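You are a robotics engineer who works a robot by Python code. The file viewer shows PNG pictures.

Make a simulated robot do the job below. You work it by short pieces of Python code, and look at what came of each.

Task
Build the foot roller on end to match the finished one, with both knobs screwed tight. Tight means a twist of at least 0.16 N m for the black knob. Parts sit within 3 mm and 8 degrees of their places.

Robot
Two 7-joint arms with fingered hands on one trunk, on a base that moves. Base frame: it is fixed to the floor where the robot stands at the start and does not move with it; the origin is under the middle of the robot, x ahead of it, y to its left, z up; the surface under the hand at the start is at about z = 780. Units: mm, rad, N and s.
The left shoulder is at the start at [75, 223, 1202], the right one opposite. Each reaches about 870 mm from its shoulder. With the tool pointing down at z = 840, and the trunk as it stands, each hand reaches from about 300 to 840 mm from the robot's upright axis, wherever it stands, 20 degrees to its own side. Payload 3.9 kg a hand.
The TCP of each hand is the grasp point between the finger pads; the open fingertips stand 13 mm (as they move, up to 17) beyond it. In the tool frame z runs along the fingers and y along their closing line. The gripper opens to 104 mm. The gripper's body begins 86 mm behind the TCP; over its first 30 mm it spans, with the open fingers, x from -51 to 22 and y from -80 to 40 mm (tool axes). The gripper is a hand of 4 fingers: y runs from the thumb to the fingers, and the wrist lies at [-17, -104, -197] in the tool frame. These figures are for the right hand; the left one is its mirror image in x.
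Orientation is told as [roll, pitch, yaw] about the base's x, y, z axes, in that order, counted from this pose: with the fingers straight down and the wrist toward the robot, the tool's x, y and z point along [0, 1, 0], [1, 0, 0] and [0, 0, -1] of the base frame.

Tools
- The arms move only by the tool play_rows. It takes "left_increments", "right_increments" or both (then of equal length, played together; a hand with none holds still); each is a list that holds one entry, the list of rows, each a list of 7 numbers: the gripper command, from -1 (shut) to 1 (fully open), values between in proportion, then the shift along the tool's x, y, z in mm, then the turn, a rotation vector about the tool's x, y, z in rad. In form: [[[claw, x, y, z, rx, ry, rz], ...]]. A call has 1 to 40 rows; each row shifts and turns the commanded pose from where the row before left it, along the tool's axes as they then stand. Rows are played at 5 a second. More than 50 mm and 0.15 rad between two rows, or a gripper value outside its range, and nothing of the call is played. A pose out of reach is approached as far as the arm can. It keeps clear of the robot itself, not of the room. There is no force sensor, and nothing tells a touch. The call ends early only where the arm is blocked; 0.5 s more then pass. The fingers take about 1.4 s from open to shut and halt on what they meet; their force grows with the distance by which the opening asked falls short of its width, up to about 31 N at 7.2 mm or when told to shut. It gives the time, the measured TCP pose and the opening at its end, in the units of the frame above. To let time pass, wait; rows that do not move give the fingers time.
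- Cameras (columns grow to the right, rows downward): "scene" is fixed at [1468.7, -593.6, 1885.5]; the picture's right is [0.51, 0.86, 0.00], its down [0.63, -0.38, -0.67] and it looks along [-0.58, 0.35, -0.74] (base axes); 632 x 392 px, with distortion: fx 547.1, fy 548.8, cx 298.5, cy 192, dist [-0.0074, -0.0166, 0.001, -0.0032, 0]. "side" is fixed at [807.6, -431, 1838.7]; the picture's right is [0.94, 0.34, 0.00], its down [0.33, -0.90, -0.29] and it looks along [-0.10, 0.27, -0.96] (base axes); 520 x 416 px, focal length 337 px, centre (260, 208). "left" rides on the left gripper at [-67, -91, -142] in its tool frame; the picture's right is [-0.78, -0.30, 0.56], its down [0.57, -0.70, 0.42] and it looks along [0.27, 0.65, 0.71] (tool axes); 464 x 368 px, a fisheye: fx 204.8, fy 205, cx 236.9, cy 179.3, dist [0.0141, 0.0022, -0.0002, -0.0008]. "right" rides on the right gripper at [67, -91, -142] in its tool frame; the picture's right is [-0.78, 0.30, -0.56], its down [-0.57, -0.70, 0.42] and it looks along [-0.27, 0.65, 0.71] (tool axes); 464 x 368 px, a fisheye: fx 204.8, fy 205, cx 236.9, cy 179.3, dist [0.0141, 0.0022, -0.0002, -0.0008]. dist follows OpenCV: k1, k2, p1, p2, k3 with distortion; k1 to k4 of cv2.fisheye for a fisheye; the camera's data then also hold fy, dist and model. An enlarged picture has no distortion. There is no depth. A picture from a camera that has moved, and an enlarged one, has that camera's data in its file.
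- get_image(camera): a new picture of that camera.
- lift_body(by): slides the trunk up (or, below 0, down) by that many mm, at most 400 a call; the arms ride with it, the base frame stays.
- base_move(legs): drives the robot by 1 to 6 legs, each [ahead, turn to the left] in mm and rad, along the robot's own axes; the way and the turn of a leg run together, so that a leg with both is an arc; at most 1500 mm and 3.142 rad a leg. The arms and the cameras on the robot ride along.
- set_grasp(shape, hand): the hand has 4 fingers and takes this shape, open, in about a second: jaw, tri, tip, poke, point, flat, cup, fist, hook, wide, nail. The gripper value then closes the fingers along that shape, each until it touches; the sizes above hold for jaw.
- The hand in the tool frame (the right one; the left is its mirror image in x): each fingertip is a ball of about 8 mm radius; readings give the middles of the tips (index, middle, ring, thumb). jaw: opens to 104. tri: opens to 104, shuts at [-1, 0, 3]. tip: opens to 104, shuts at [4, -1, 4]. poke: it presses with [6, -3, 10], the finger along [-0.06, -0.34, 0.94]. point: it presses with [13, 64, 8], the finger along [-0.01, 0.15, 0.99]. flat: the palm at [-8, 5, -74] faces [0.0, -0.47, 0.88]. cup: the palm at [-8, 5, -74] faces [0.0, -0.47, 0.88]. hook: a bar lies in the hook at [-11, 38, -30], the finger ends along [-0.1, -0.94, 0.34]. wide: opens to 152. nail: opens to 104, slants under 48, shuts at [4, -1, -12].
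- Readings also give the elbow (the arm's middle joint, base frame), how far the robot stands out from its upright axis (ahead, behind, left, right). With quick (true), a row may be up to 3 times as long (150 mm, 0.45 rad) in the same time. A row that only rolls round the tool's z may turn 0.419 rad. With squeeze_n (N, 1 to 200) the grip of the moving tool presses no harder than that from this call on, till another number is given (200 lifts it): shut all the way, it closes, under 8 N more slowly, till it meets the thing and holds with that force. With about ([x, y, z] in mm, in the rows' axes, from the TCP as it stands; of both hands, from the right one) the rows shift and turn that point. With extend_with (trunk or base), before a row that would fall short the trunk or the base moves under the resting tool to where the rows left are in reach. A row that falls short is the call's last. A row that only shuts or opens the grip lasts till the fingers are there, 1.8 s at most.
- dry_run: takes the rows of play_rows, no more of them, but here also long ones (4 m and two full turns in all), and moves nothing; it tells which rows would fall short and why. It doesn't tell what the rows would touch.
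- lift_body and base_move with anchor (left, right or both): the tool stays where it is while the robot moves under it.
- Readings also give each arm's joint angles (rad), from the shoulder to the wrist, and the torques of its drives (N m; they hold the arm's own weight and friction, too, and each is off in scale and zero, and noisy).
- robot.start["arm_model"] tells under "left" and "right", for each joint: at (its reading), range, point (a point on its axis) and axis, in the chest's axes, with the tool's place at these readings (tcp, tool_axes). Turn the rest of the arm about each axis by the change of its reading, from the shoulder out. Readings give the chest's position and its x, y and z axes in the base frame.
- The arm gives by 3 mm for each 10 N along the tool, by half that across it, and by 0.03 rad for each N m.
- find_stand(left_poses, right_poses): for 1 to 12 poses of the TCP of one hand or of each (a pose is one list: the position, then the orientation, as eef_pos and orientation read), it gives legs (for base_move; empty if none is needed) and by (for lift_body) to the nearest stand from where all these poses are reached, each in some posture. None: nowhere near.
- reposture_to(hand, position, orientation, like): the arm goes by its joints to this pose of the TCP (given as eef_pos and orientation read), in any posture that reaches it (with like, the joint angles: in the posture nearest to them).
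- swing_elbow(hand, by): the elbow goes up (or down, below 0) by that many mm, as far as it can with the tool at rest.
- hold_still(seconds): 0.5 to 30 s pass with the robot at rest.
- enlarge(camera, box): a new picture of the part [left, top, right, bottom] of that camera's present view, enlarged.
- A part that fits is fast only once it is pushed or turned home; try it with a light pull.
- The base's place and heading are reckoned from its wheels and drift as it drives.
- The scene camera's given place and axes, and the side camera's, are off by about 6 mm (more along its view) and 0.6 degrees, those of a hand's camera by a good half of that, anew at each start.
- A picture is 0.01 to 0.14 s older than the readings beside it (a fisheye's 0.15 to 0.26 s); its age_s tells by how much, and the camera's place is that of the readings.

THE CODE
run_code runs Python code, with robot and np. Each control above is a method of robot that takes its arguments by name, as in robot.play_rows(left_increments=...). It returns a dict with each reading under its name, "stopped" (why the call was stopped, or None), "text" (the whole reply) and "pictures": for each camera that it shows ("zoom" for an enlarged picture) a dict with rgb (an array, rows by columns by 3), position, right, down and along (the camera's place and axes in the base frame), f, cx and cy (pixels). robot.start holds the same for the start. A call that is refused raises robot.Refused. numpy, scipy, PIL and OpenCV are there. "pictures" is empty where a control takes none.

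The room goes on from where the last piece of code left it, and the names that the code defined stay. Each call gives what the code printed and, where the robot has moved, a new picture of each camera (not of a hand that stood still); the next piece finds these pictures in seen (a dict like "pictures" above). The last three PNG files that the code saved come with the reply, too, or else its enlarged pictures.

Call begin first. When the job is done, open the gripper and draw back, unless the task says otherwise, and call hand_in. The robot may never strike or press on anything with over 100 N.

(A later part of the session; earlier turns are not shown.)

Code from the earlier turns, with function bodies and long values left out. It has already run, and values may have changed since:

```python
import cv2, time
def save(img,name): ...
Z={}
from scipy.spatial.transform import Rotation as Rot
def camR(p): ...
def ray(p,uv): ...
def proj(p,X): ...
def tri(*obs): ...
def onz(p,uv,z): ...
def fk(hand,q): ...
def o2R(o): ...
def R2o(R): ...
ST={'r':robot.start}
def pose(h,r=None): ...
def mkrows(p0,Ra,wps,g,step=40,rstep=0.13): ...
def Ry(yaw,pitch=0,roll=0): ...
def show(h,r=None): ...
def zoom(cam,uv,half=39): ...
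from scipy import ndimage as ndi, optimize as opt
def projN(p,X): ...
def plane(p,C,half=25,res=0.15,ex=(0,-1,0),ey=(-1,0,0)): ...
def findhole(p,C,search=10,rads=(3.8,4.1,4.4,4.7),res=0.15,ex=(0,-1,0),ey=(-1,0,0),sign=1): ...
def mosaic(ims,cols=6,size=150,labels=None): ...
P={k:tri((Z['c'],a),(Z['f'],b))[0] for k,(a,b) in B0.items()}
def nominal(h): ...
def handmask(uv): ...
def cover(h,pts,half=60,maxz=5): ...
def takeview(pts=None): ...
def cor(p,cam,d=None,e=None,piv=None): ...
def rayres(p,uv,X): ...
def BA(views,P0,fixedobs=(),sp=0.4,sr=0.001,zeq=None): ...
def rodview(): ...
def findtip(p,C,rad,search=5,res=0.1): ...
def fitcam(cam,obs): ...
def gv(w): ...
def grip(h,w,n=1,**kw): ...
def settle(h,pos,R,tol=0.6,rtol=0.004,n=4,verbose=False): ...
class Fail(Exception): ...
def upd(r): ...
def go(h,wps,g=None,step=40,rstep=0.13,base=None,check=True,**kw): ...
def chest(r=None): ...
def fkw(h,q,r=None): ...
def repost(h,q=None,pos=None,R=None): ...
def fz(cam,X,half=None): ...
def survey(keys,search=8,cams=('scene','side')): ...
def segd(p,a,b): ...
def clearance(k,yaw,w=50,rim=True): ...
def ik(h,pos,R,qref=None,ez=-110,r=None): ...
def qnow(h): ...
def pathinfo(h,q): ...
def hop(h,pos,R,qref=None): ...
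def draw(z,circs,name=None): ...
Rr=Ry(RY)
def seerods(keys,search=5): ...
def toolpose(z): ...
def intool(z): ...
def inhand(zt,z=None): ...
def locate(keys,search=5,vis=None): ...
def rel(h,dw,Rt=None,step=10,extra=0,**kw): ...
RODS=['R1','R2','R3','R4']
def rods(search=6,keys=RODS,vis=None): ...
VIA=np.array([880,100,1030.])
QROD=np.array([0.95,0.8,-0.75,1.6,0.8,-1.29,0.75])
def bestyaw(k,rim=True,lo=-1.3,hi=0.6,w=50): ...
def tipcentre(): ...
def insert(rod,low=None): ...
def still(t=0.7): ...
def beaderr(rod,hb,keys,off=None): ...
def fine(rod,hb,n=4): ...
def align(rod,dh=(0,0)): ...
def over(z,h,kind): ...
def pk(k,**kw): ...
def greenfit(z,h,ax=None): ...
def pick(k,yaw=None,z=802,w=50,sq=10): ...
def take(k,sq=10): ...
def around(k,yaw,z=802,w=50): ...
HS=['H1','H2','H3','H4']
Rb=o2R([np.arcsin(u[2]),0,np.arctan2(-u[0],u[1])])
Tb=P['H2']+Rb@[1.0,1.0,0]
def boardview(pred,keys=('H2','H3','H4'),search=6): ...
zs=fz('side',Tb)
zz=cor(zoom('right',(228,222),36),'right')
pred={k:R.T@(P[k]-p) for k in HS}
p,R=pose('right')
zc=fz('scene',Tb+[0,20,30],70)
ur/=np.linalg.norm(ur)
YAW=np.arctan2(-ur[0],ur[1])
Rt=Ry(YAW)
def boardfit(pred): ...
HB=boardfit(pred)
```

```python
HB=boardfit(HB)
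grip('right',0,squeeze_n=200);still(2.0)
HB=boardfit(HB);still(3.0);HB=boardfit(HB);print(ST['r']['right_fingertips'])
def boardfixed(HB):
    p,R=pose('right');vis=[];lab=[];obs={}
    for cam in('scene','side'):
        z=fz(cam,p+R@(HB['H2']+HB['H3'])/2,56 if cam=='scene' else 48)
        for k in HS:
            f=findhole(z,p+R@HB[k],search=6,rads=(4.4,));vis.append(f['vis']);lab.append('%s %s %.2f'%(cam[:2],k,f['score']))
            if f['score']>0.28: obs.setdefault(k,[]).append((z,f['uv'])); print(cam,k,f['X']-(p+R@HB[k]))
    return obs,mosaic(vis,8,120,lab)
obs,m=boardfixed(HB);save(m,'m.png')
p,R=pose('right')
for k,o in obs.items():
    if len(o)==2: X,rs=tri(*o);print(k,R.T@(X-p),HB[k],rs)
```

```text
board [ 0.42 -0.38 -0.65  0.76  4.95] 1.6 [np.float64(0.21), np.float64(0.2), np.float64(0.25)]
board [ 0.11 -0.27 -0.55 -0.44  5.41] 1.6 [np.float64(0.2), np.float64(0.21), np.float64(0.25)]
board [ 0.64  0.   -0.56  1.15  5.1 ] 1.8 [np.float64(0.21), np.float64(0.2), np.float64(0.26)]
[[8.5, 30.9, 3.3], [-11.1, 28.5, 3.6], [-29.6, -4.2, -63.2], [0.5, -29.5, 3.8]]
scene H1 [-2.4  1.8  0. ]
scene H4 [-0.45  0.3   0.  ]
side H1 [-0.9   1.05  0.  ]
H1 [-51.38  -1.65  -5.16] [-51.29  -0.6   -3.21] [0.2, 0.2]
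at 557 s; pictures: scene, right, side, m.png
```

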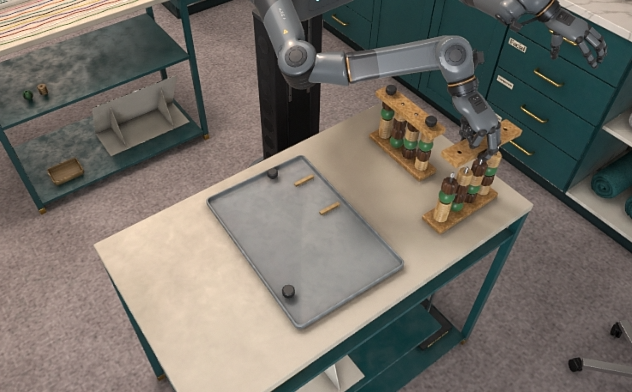

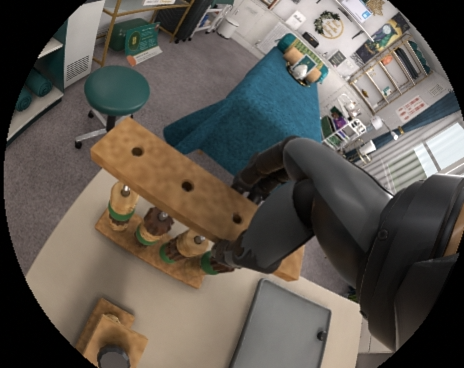

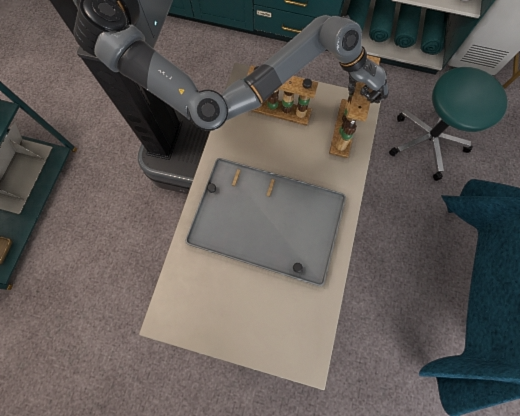

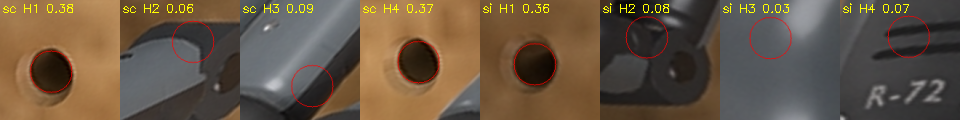

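```python
def boardall(HB,show_=False):
    q=intool(cor(nominal('right'),'right'));obs=[]
    for k in('H2','H3','H4'):
        z=cor(zoom('right',proj(q,HB[k]),36),'right')
        f=findhole(intool(z),HB[k],search=5,rads=(4.4,),res=0.1,ex=(1,0,0),ey=(0,1,0))
        if f['score']>0.14: obs.append((k,intool(z),f['uv'],'t'))
    pc,Rc=toolpose(z);pr,Rr_=pose('right');p0=(pc+pr)/2;R=Rot.from_matrix([Rc,Rr_]).mean().as_matrix()
    for cam in('scene','side'):
        z=fz(cam,p0+R@(HB['H2']+HB['H3'])/2,56 if cam=='scene' else 48)
        for k in HS:
            f=findhole(z,p0+R@HB[k],search=5,rads=(4.4,))
            if f['score']>0.3: obs.append((k,z,f['uv'],'w'))
    def mk(x):
        d=np.array([1,x[3]/100,x[4]/100]);d/=np.linalg.norm(d); return {k:x[:3]+d*52*(i-1) for i,k in enumerate(HS)}
    def f(x):
        H=mk(x);return np.concatenate([rayres(z,uv,H[k] if t=='t' else p0+x[5:]+R@H[k])[0]/(0.15 if t=='t' else 0.3) for k,z,uv,t in obs]+[[(x[2]+1.07)/0.8],x[5:]/0.6])
    s=opt.least_squares(f,np.r_[HB['H2'],0,5,0,0,0]);H=mk(s.x)
    W={k:p0+s.x[5:]+R@H[k] for k in HS}
    print('board',s.x,'n',len(obs),'res',np.abs(s.fun).max().round(1))
    d=W['H4']-W['H1'];d/=np.linalg.norm(d);n=np.cross(R[:,1],d);n/=np.linalg.norm(n);n=-n*np.sign(n[2])
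    Wb={k:W[k]+13.8*n for k in HS}
    print(' err R1',P['R1']-Wb['H1'],'R4',P['R4']-Wb['H4'],'slope',round(d[2],4),'yaw',round(np.arctan2(-d[0],d[1])-YAW,4))
    return H,Wb,d
p,R=pose('right');go('right',[(p+[0,0,-12],Rot.from_rotvec(0.058*R[:,1]).as_matrix()@R)],rstep=0.03);still(1.0);show('right')
HB,Wb,d=boardall(HB)
z=cor(zoom('right',(150,170),65),'right');dd=HB['H4']-HB['H2'];dd/=np.linalg.norm(dd)
im,Xg,_=plane(intool(z),HB['H4']+[-15,0,-1.2-0.8],55,0.2,ex=dd,ey=np.cross([0,0,1],dd))
for y in(-25,0,25): cv2.line(im,(0,int(275+y/0.2)),(550,int(275+y/0.2)),(255,0,0),1)
save(im,'m.png')
```

```text
right t 558.4 pos [883.8, 219.4, 1005.0] ori [0.055, -0.003, 0.072] w 38.8 elbow [527.8, -43.2, 1112.7] q [0.979, 0.541, -0.768, 1.438, 0.583, -1.342, 0.913] chestz 1223.1
board [ 0.53 -0.11 -0.84  0.98  5.91  0.18 -0.37 -0.1 ] n 6 res 1.8
 err R1 [ -1.06  -0.14 -35.91] R4 [ -3.46  -0.27 -35.28] slope -0.0051 yaw -0.0154
at 558 s; pictures: scene, right, side, m.png
```

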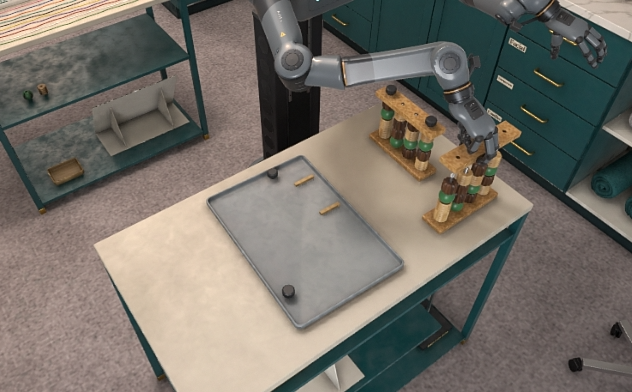

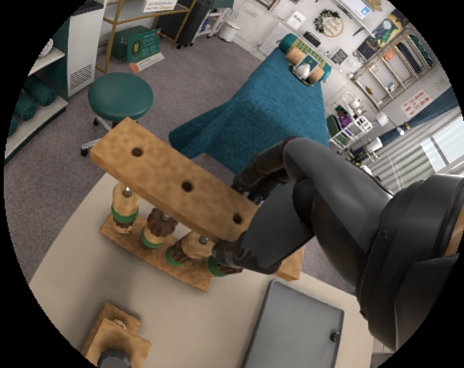

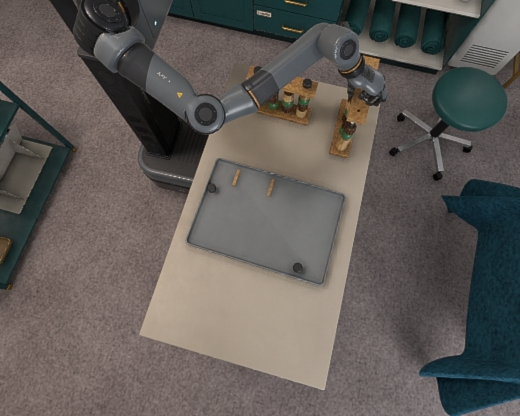

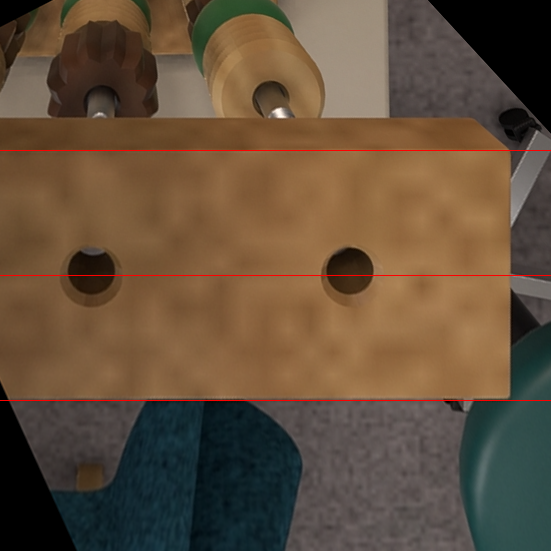

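```python
def boardmove(Wb,d,gap,gain=1.0,step=8):
    p,R=pose('right'); c=(Wb['H1']+Wb['H4'])/2; tgt=(P['R1']+P['R4'])/2+[0,0,gap]
    rv=gain*np.cross(d,ur); Q=Rot.from_rotvec(rv).as_matrix()
    sh=tgt-c; sh[:2]*=gain
    go('right',[(c+sh+Q@(p-c),Q@R)],step=step);still(1.0)
boardmove(Wb,d,7);HB,Wb,d=boardall(HB)
for i in range(3):
    if max(np.linalg.norm((P['R1']-Wb['H1'])[:2]),np.linalg.norm((P['R4']-Wb['H4'])[:2]))<1.0: break
    boardmove(Wb,d,5-i*0.7,0.8);HB,Wb,d=boardall(HB)
save(fz('scene',P['R2']+[0,25,0],56)['rgb'],'m.png')
```

```text
board [ 0.56 -0.11 -0.89  1.08  6.06  0.45 -0.62 -0.25] n 6 res 1.7
 err R1 [ 2.4  -0.15 -6.79] R4 [ 1.19 -0.2  -5.79] slope -0.0075 yaw -0.0078
board [-0.11 -0.09 -0.85 -1.25  6.22 -0.1  -0.32  0.16] n 6 res 1.5
 err R1 [-0.79  0.53 -4.99] R4 [ 2.89  0.9  -5.42] slope 0.0016 yaw 0.0237
board [ 0.47 -0.28 -0.95  0.82  6.37 -0.13  0.08  0.21] n 6 res 1.8
 err R1 [ 1.27 -0.42 -4.86] R4 [-0.35 -0.51 -4.99] slope -0.0003 yaw -0.0104
board [ 0.47 -0.26 -0.87  0.74  6.22  0.33 -0.22 -0.22] n 6 res 1.2
 err R1 [ 0.5  -0.39 -4.32] R4 [ 0.26 -0.38 -4.38] slope -0.0007 yaw -0.0015
at 565 s; pictures: scene, right, side, m.png
```

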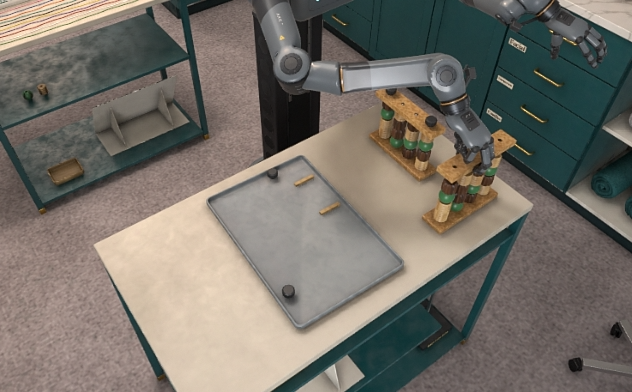

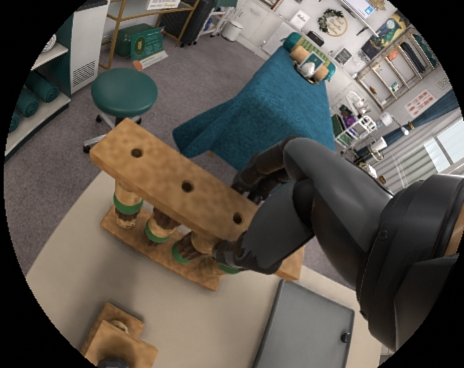

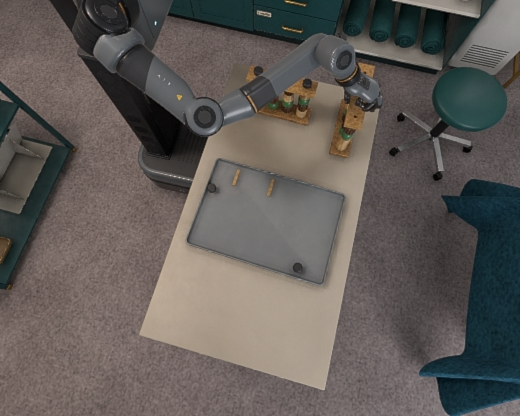

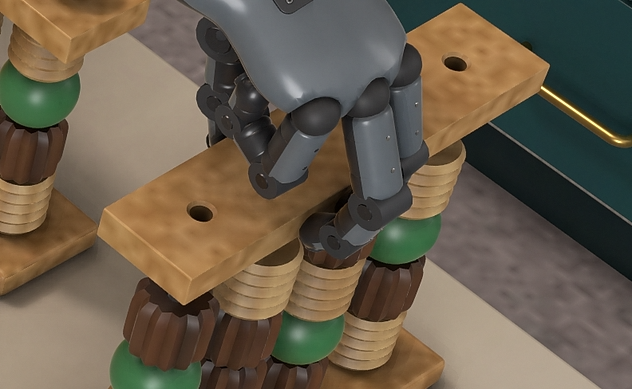

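```python
rel('right',[0.3,-0.2,-11],step=1.5);still(1.0)
HB,Wb,d=boardall(HB)
z=cor(zoom('right',(160,170),50),'right')
save(np.hstack([fz('scene',P['R2']+[0,25,0],56)['rgb'],z['rgb'][:389]]),'m.png');show('right')
```

```text
board [ 0.52 -0.37 -1.02  0.6   6.54  0.19  0.55  0.35] n 5 res 1.6
 err R1 [-0.78 -0.53  9.09] R4 [-0.64 -0.48  9.49] slope -0.0037 yaw 0.0009
right t 567.9 pos [882.3, 219.4, 959.4] ori [0.063, 0.0, 0.086] w 38.5 elbow [521.0, -40.5, 1090.0] q [0.92, 0.52, -0.794, 1.401, 0.543, -1.258, 0.913] chestz 1223.1
at 568 s; pictures: scene, right, side, m.png
```

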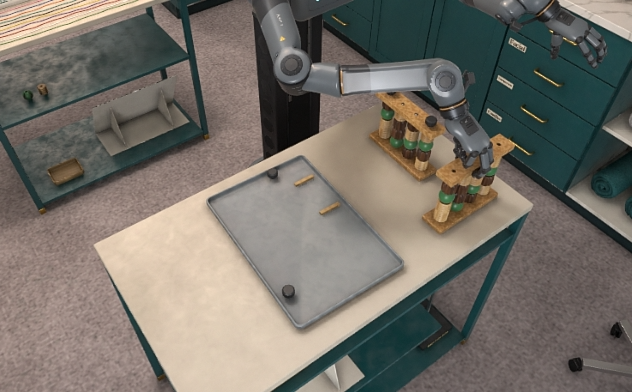

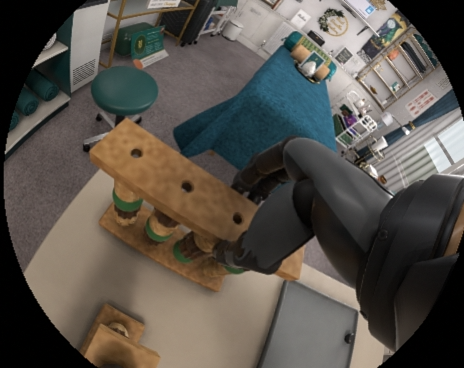

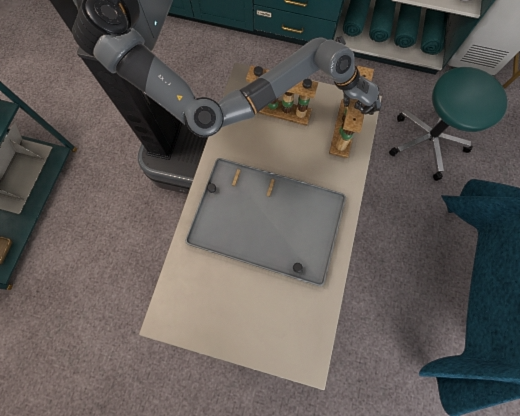

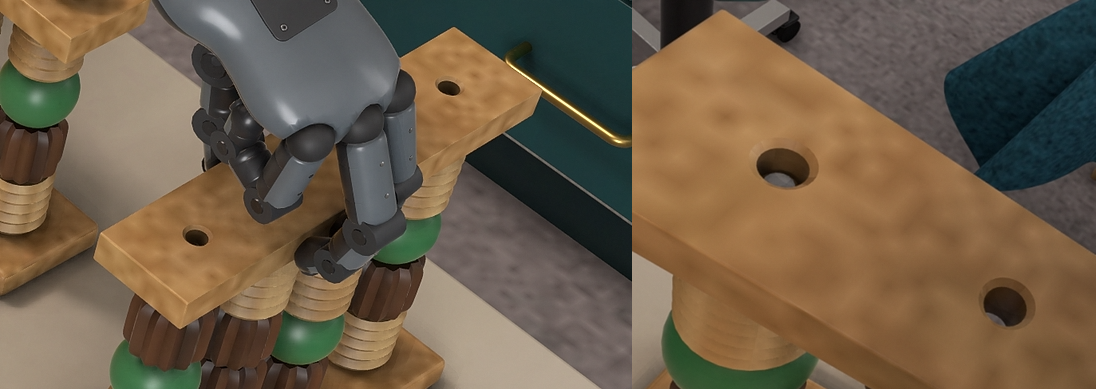

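```python
a_,d_=cor(Z['a'],'scene'),cor(Z['d'],'side')
for a,b in [((292,98),(198,112)),((336,133),(290,135)),((200,55),(38,113)),((390,208),(430,209)),((436,177),(453,134)),((252,44),(106,64)),((387,150),(389,135))]:
    print(tri((a_,a),(d_,b)))
rel('right',[0,0,-9],step=1.5);still(1.0);show('right');print(ST['r']['right_joint torques'])
HB2=boardfit(HB)
rel('right',[0,0,-7],step=1.5);still(1.0);show('right');print(ST['r']['right_joint torques'])
z=cor(zoom('right',(160,170),50),'right')
save(np.hstack([fz('scene',P['R2']+[0,25,0],56)['rgb'],z['rgb'][:389]]),'m.png')
```

```text
(array([615.39, 235.28, 943.56]), [0.1, 0.1])
(array([666.64, 237.98, 943.47]), [0.1, 0.1])
(array([534.83, 204.7 , 944.99]), [0.1, 0.1])
(array([750.58, 222.46, 938.21]), [0.5, 0.5])
(array([749.14, 265.43, 947.42]), [0.3, 0.3])
(array([564.  , 232.06, 964.05]), [0.1, 0.1])
(array([718.7 , 240.57, 963.17]), [0.2, 0.2])
right t 570.4 pos [884.1, 219.2, 951.2] ori [0.063, 0.0, 0.086] w 38.5 elbow [515.3, -41.5, 1090.7] q [0.911, 0.517, -0.799, 1.391, 0.534, -1.241, 0.913] chestz 1223.1
[18.22, 3.15, 8.58, 3.87, -1.73, 0.78, 0.37]
board [ 0.59 -0.77 -0.81  4.88 11.41] 3.3 [np.float64(0.22), np.float64(0.19), np.float64(0.09)]
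right t 572.7 pos [884.4, 219.1, 946.3] ori [0.063, 0.0, 0.086] w 38.5 elbow [514.8, -42.8, 1088.2] q [0.904, 0.511, -0.803, 1.381, 0.529, -1.227, 0.913] chestz 1223.1
[17.95, 3.61, 8.74, 3.41, -1.8, 0.61, 0.31]
at 573 s; pictures: scene, right, side, m.png
```

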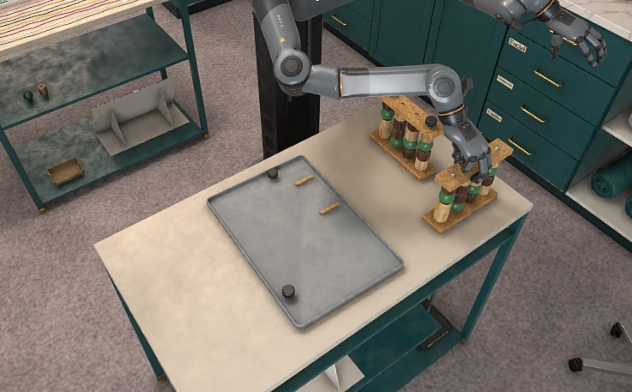

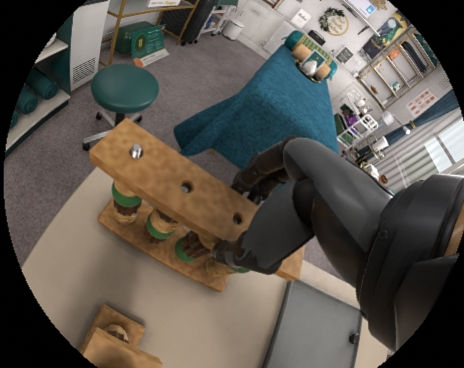

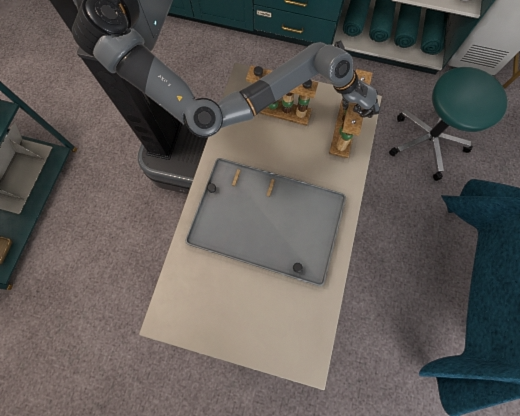

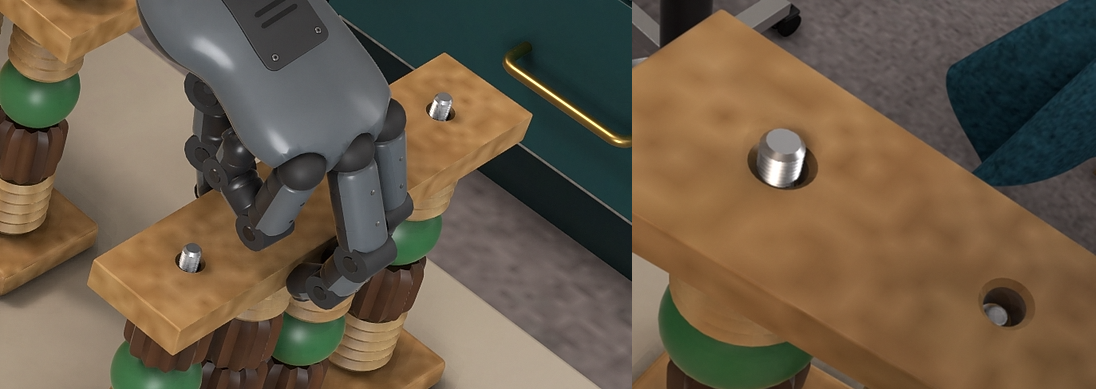

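```python
rel('right',[-0.7,0,-3],step=1.5);still(0.8);show('right');print(ST['r']['right_joint torques'])
grip('right',70,n=3);p,R=pose('right');go('right',[([p[0],p[1],1015],R)],step=15);still(0.5)
go('right',[(VIA,Rr)]);hop('right',[800,-60,1000],Ry(-0.1));still(0.8)
a=fz('scene',P['R2']+[0,25,-20],56);b=fz('side',P['R2']+[0,25,-20],48)
save(np.hstack([a['rgb'],b['rgb'][:389]]),'m.png');rods()
```

```text
right t 574.4 pos [882.6, 218.0, 941.8] ori [0.06, 0.002, 0.085] w 38.5 elbow [518.0, -41.1, 1089.0] q [0.899, 0.511, -0.806, 1.384, 0.522, -1.225, 0.918] chestz 1223.1
[17.85, 2.16, 7.99, 4.06, -1.51, 0.67, 0.35]
rods shift [ 0.17 -0.01  0.29] res [0.4 0.4 1.  0.5 0.5 0.  0.3]
at 582 s; pictures: scene, right, side, m.png
```

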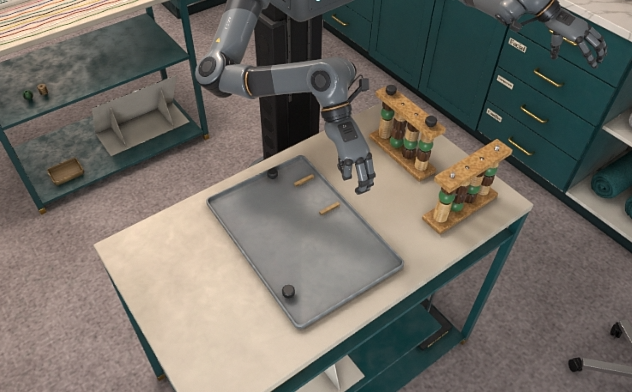

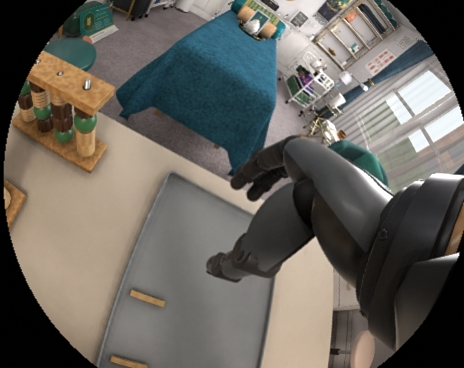

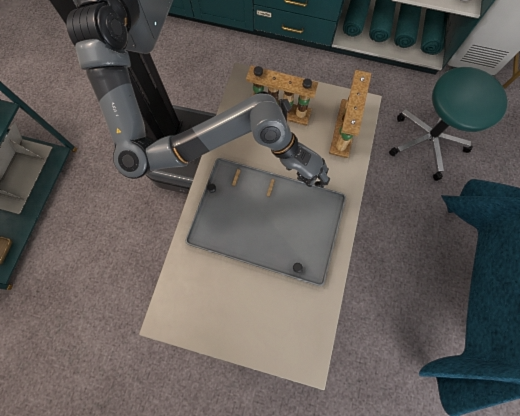

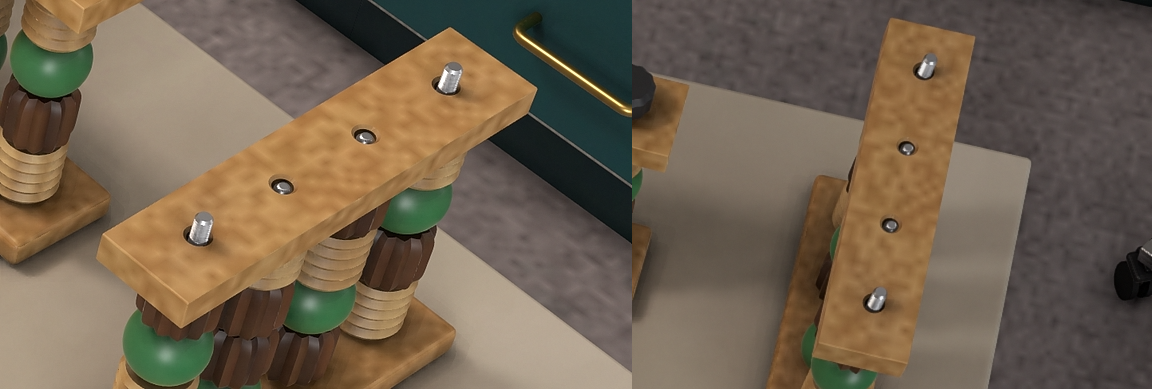

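```python
def gam(im,g=0.55): return (255*(im/255.)**g).astype(np.uint8)
def circ(im,res,rads,c=(0,0),col=(255,0,0)):
    n=im.shape[0]//2
    for r_ in rads:
        for t in np.linspace(0,2*np.pi,48,endpoint=False): cv2.circle(im,(int(round(n+(c[0]+r_*np.cos(t))/res)),int(round(n+(c[1]+r_*np.sin(t))/res))),1,col,-1)
    return im
ims=[]
KZ={}
for k in('K1','K2'):
    for cam in('scene','side'):
        z=fz(cam,P[k]);KZ[k,cam]=z;C=P[k].copy();C[2]=800.5
        im,_,_=plane(z,C,32,0.2);ims.append(circ(gam(im),0.2,[12.3]))
save(mosaic(ims,4,321),'m.png')
```

```text
at 582 s; pictures: m.png
```

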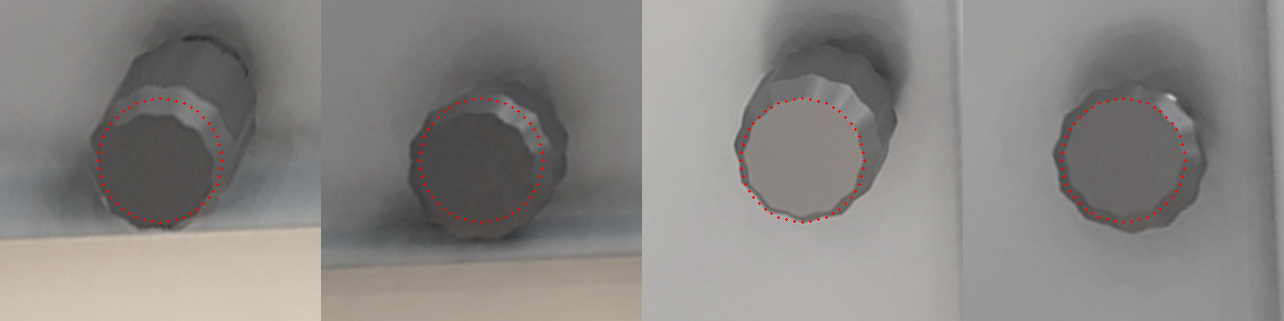

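```python
def findknob(z,C,search=5,rad=11.8,ex=(0,-1,0),ey=(-1,0,0),res=0.2,sig=0.35):
    im,X,ok=plane(z,C,search+rad+3,res,ex,ey)
    g=np.log(im.astype(float).mean(2)+8); g=ndi.gaussian_filter(g,0.25/res)
    gy,gx=np.gradient(g); m=np.hypot(gx,gy)+1e-9; w=np.sqrt(np.minimum(m,0.03))*ndi.binary_erosion(ok,iterations=5)
    c2=(gx*gx-gy*gy)/m**2*w; s2=2*gx*gy/m**2*w
    n=int(rad/res)+8; yy,xx=np.mgrid[-n:n+1,-n:n+1]; rr=np.hypot(xx,yy)+1e-9
    k=np.exp(-0.5*((rr-rad/res)/(sig/res))**2); k/=k.sum()
    sc=cv2.filter2D(c2,-1,k*(xx*xx-yy*yy)/rr**2)+cv2.filter2D(s2,-1,k*2*xx*yy/rr**2)
    kin=((rr<(rad-1.0)/res)&(rr>(rad-3.5)/res)).astype(float);kin/=kin.sum();sc=sc-1.0*cv2.filter2D(w,-1,kin)
    N=sc.shape[0]//2; y2,x2=np.mgrid[-N:N+1,-N:N+1]; sc[np.hypot(x2,y2)*res>search]=-9
    i,j=np.unravel_index(sc.argmax(),sc.shape)
    return dict(X=X[i,j],score=sc[i,j],vis=circ(gam(im),res,[rad],((j-N)*res,(i-N)*res)),uv=projN(z,X[i,j]))
vis=[]
for k in('K1','K2'):
    C=P[k].copy();C[2]=800.5;fs=[findknob(KZ[k,c],C) for c in('scene','side')];vis+=[f['vis'] for f in fs]
    X,rs=tri(*[(KZ[k,c],f['uv']) for c,f in zip(('scene','side'),fs)]);print(k,X,rs,[f['score'] for f in fs]);P[k]=X
save(mosaic(vis,4,200),'o.png')
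grip('right',46)
hop('right',[800,-200,1000],Ry(-0.2));r=upd(robot.lift_body(by=-110));still(0.8)
R=Ry(0.0);T=P['K2']-R@[-1.2,-1.0,0];T[2]=799.0
hop('right',T+[0,0,75],R);still(0.6)
go('right',[(T+[0,0,28],R)],step=16);still(0.6);print(T+[0,0,28]-pose('right')[0])
go('right',[(T+[0,0,22],R),(T+[0,0,2],R)],step=7);still(0.8);show('right')
def knobhand(zt,z=None,c=(-1,-1),search=5):
    if z is None: z=cor(zoom('right',(228,222),36),'right')
    f=findknob(intool(z),[c[0],c[1],zt],search=search,ex=(1,0,0),ey=(0,1,0)); return f['X'],f,z
def kover(z,h):
    ax=np.array([0,0,1.]);q=dict(intool(z));q['rgb']=gam(z['rgb'])
    return draw(q,[(h,ax,11.8),(h+3*ax,ax,15),(h+12*ax,ax,15)])
h,f,z=knobhand(pose('right')[0][2]-P['K2'][2]);print(h,f['score'],pose('right')[1].T@(P['K2']-pose('right')[0]));save(np.hstack([gam(z['rgb']),kover(z,h)]),'m.png')
```

```text
K1 [ 528.02 -123.01  801.09] [0.2, 0.2] [np.float64(0.027637379608091123), np.float64(-0.008144416725557255)]
K2 [ 872.58 -273.77  800.81] [0.0, 0.0] [np.float64(0.06588319097480103), np.float64(0.045030160206118865)]
[-0.92 -1.27  0.9 ]
right t 592.5 pos [873.3, -274.9, 800.9] ori [-0.003, 0.001, -0.004] w 45.4 elbow [438.7, -166.5, 974.7] q [0.552, 0.85, -0.003, 1.035, 0.834, -1.084, -0.131] chestz 1111.5
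[-0.4  -0.8   0.09] 0.03113127499467623 [ 1.13 -0.73  0.08]
at 592 s; pictures: scene, right, left, side, o.png, m.png
```

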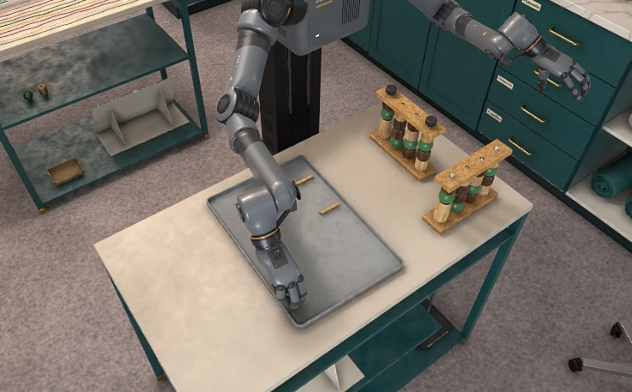

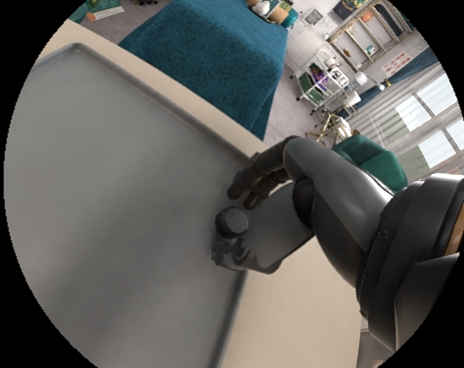

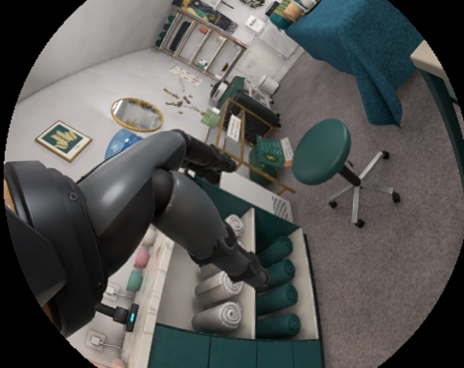

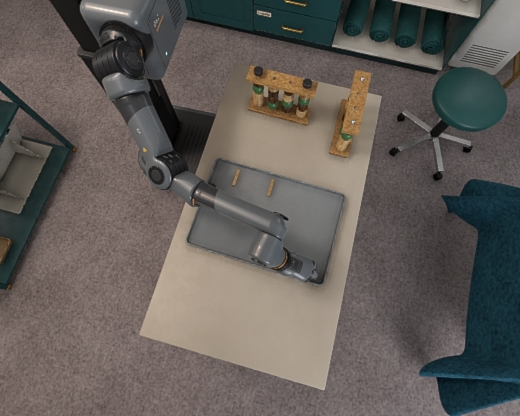

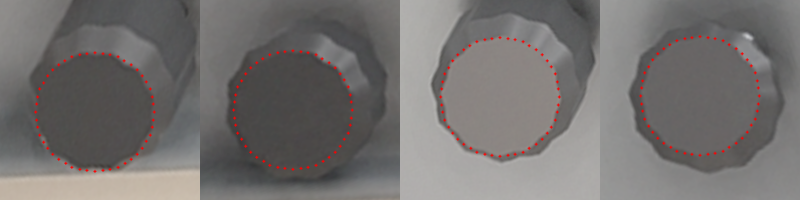

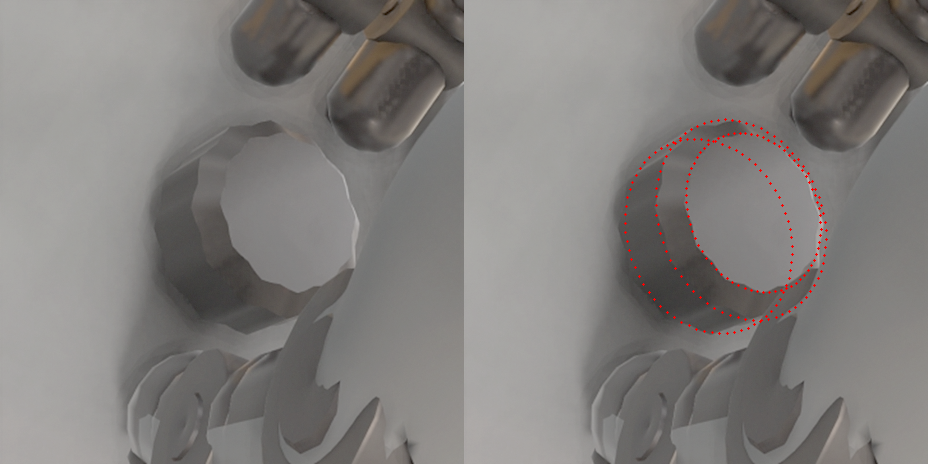

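```python
still(0.5);show('right')
p,R=pose('right');rel('right',R@[0.6,0.2,0]+[0,0,798.3-p[2]]);still(0.7);show('right')
grip('right',0,squeeze_n=14);still(1.5)
zz=cor(zoom('right',(228,222),36),'right');ZT=(pose('right')[0][2]+toolpose(zz)[0][2])/2-P['K2'][2]
h0,f,_=knobhand(ZT,zz);print(h0,f['score'],ST['r']['right_gripper_width'],ST['r']['right_fingertips'],tipcentre())
p,R=pose('right');go('right',[(p+[0,0,6],R),(p+[0,0,14],R),(p+[0,0,90],R)],step=25);still(0.8)
h1,f,z=knobhand(ZT);print(h1,f['score'],ST['r']['right_fingertips'],tipcentre())
save(np.hstack([kover(zz,h0),kover(z,h1)]),'m.png')
```

```text
right t 593.0 pos [873.3, -274.9, 800.8] ori [-0.003, 0.001, -0.004] w 45.4 elbow [438.7, -166.5, 974.7] q [0.552, 0.85, -0.005, 1.035, 0.834, -1.084, -0.131] chestz 1111.5
right t 594.3 pos [872.9, -274.9, 798.9] ori [-0.003, 0.001, -0.004] w 45.4 elbow [442.5, -166.6, 971.9] q [0.552, 0.846, -0.007, 1.028, 0.834, -1.077, -0.134] chestz 1111.5
[-1.   -2.2  -1.53] -0.028852676139931616 20.4 [[7.8, 15.4, 4.3], [-11.8, 14.7, 4.4], [-30.7, -5.4, -63.9], [-0.3, -23.3, 3.8]] [-1.36 -2.88]
[-0.8  -1.8  -1.53] -0.02546467749744452 [[7.8, 15.4, 4.3], [-11.2, 14.8, 2.9], [-30.7, -5.4, -63.9], [-0.1, -21.9, 3.5]] [-1.15 -2.19]
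at 600 s; pictures: scene, right, side, m.png
```

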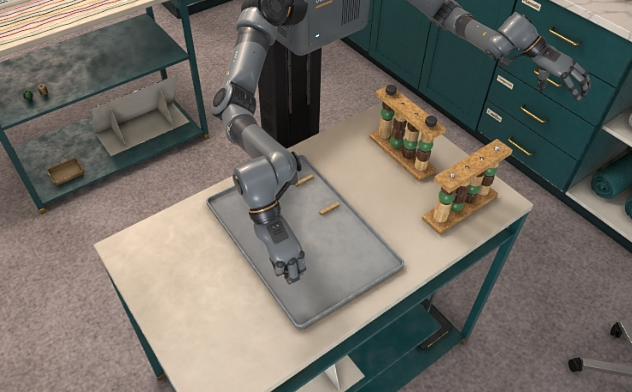

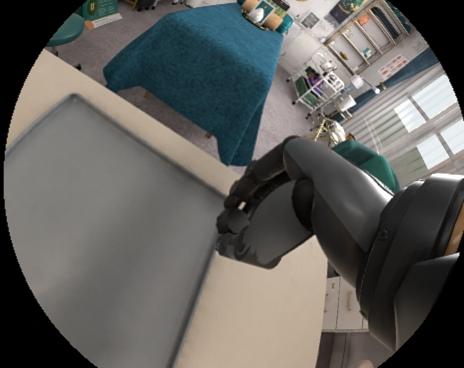

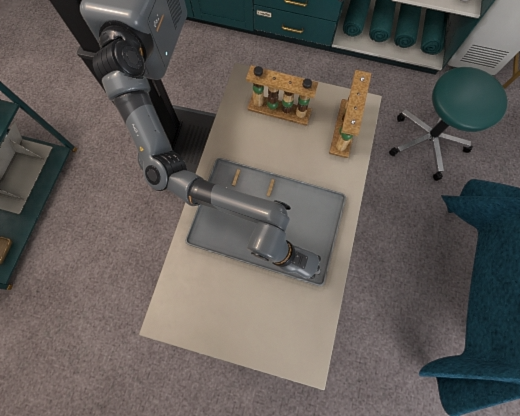

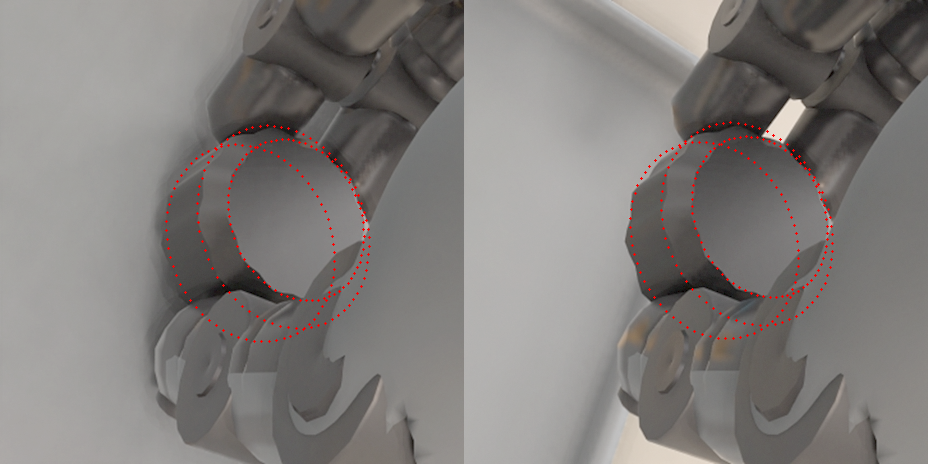

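```python
KH=19.7
hop('right',[800,-200,900],Ry(-0.1));r=upd(robot.lift_body(by=110));still(0.8)
rods()
hop('right',VIA,Rr,QROD);still(0.5)
hk=np.array([-1.0,-2.1,ZT])
Y0=1.05;Rk=Ry(Y0)
T=P['R1']+[0,0,ZT+KH+35]-Rk@[hk[0],hk[1],0]
go('right',[(T+[0,0,10],Rk),(T,Rk)],step=25);still(1.0);show('right')
p,R=pose('right')
for y in(-0.5,-0.8): print(y,robot.dry_run(right_increments=[mkrows(p,R,[(p+[0,0,-40],R),(p+[0,0,-42],Ry(y))],-1)])['text'][:200])
vis=[];p,R,x,res=locate(['R1','R2','R3','R4'],vis=vis);print(x,res)
h1,f,z=knobhand(ZT);print(h1)
print('err',P['R1']-(p+R@[hk[0],hk[1],ZT+KH]))
save(np.hstack([mosaic(vis,2,232),kover(z,h1)]),'m.png')
```

```text
rods shift [0.14 0.04 0.28] res [0.4 0.5 0.7 0.6 0.2 0.1 0.3]
right t 609.4 pos [884.5, 170.0, 1006.8] ori [-0.003, 0.004, 1.053] w 20.3 elbow [532.0, -67.7, 1138.6] q [1.025, 0.654, -0.613, 1.253, 1.292, -1.251, -0.393] chestz 1222.6
-0.5 every row is in reach
right fingertips at the last pose, as now bent (base frame): [[903.0, 169.0, 961.0], [893.0, 153.0, 961.0], [867.0, 146.0, 1029.0], [865.0, 181.0, 962.0]]
-0.8 every row is in reach
right fingertips at the last pose, as now bent (base frame): [[902.0, 164.0, 962.0], [888.0, 152.0, 962.0], [861.0, 153.0, 1030.0], [869.0, 187.0, 963.0]]
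[0.41 0.01 0.24 0.14 0.   1.28] 0.2548487027761013
[-0.8  -2.   -1.53]
err [  2.05   0.03 -32.53]
at 609 s; pictures: scene, right, left, side, m.png
```

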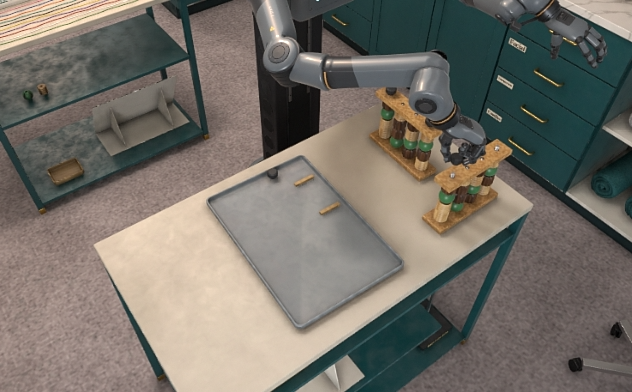

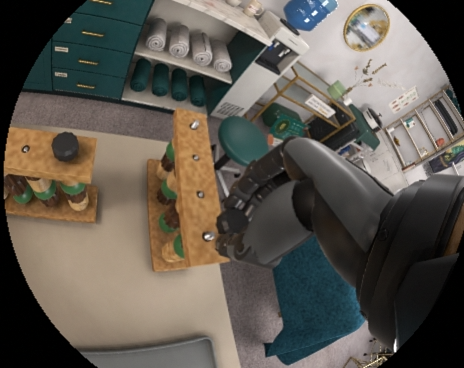

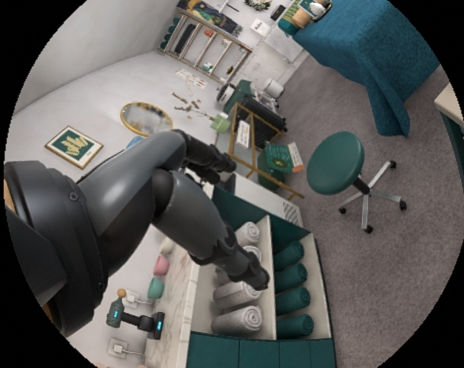

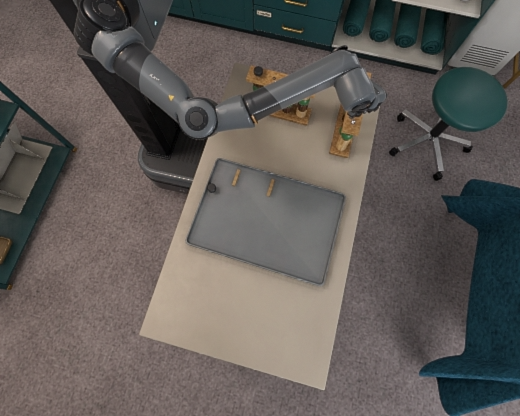

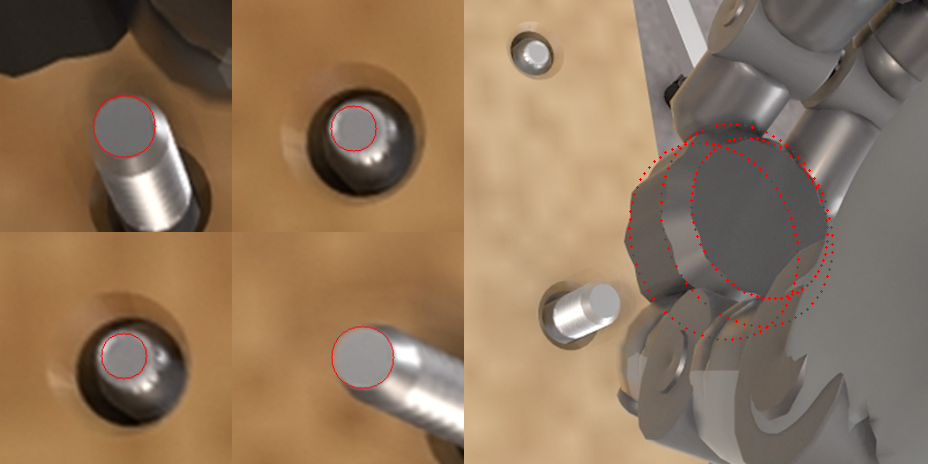

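```python
KN={'R1':['R2','R3','R4']}
def knoberr(rod,hk,keys=None):
    still(0.8);p,R,x,res=locate(keys or KN[rod]);e=P[rod]-(p+R@[hk[0],hk[1],hk[2]+KH])
    print('knoberr',e,'loc',x[:3],'res %.2f'%res,'ori',R2o(R)*1000);return e
hk=np.array([-0.9,-2.05,ZT])
rel('right',[2.0,0,-32.5+7],Rk,step=10)
for i in range(4):
    e=knoberr('R1',hk)
    if np.hypot(e[0],e[1])<0.7: break
    rel('right',[0.8*e[0],0.8*e[1],max(-1.5,e[2]+3)])
print(ST['r']['right_joint torques'])
rel('right',[0.5*e[0],0.5*e[1],e[2]+1],step=1.5);e=knoberr('R1',hk);print(ST['r']['right_joint torques'])
```

```text
knoberr [ 0.16 -1.55 -7.38] loc [-0.55  0.14 -0.03] res 0.31 ori [   2.97    1.49 1048.43]
knoberr [ 0.1   0.52 -5.87] loc [-0.46  0.07 -0.11] res 0.27 ori [   2.54    0.06 1048.3 ]
[18.55, 4.2, 7.73, 3.59, -0.67, 0.65, 0.28]
knoberr [-0.07 -0.65 -1.47] loc [-0.74 -0.13 -0.33] res 0.33 ori [   3.3     0.24 1048.56]
[18.25, 4.69, 7.48, 3.61, -0.68, 0.62, 0.29]
at 614 s; pictures: scene, right, side, 1300_zoom.png, 1301_zoom.png, 1302_zoom.png
```

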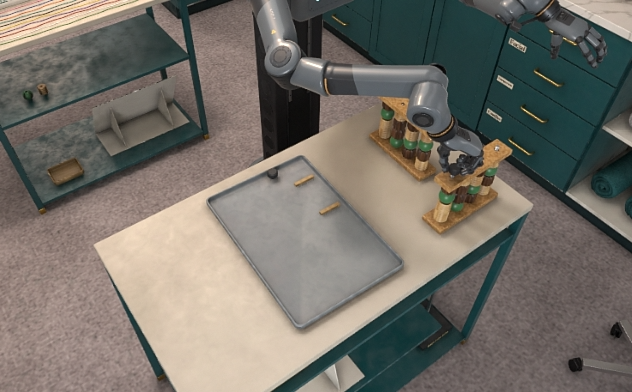

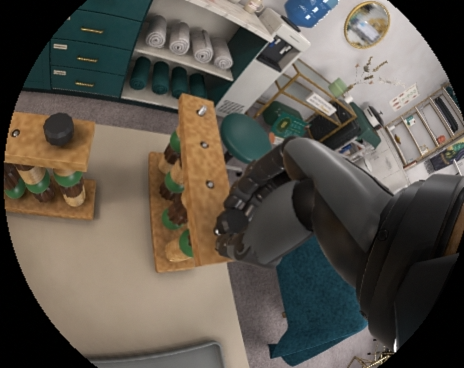

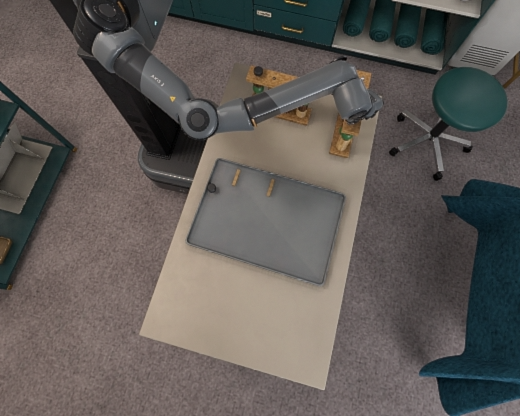

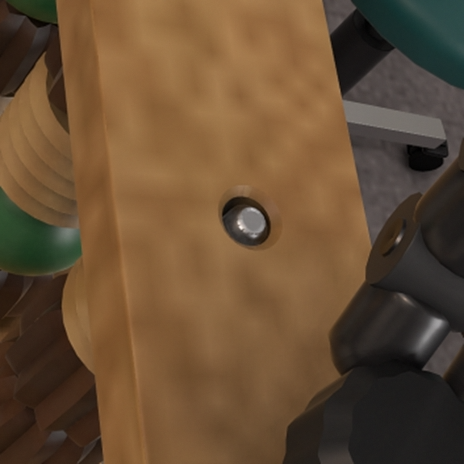

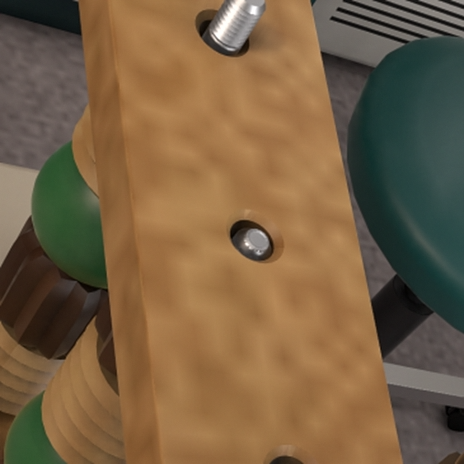

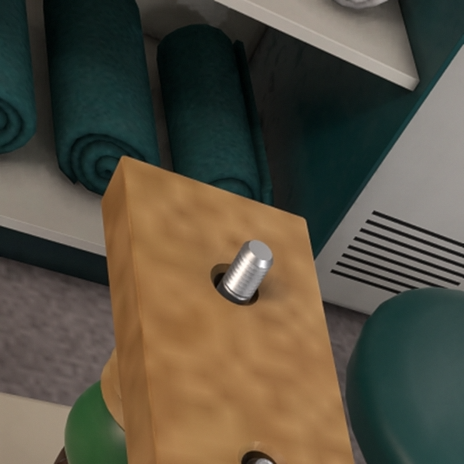

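```python
ims=[]
for i in range(4):
    rel('right',[0,0,-2],step=1);e=knoberr('R1',hk,['R2','R3']);h1,f,z=knobhand(ZT);print('   ',h1,ST['r']['right_joint torques']);ims.append(kover(z,hk))
    if np.linalg.norm(h1-hk)>1.2: break
save(np.hstack([cv2.resize(a,(330,330),interpolation=cv2.INTER_AREA) for a in ims]),'m.png')
```

```text
knoberr [-0.26 -0.27  2.13] loc [-0.41  0.18 -0.32] res 0.27 ori [   2.66    0.73 1049.6 ]
    [-1.   -2.2  -1.53] [18.0, 4.64, 7.56, 3.67, -0.66, 0.66, 0.32]
knoberr [-0.42 -0.81  3.98] loc [ 0.17  0.05 -0.39] res 0.33 ori [   2.82    1.03 1048.87]
    [-1.   -2.2  -1.53] [18.29, 4.03, 7.58, 3.83, -0.65, 0.69, 0.3]
knoberr [-0.41 -0.58  5.39] loc [ 0.49  0.38 -0.4 ] res 0.33 ori [   2.22   -0.46 1049.32]
    [-0.8  -2.4  -1.53] [18.38, 5.13, 7.58, 3.38, -0.84, 0.56, 0.28]
knoberr [-0.43 -0.73  5.77] loc [ 0.4   0.39 -0.4 ] res 0.34 ori [   1.88   -2.16 1049.32]
    [-1.   -2.4  -1.53] [16.47, 5.29, 6.38, 2.57, -1.09, 0.35, 0.17]
at 620 s; pictures: scene, right, side, m.png
```

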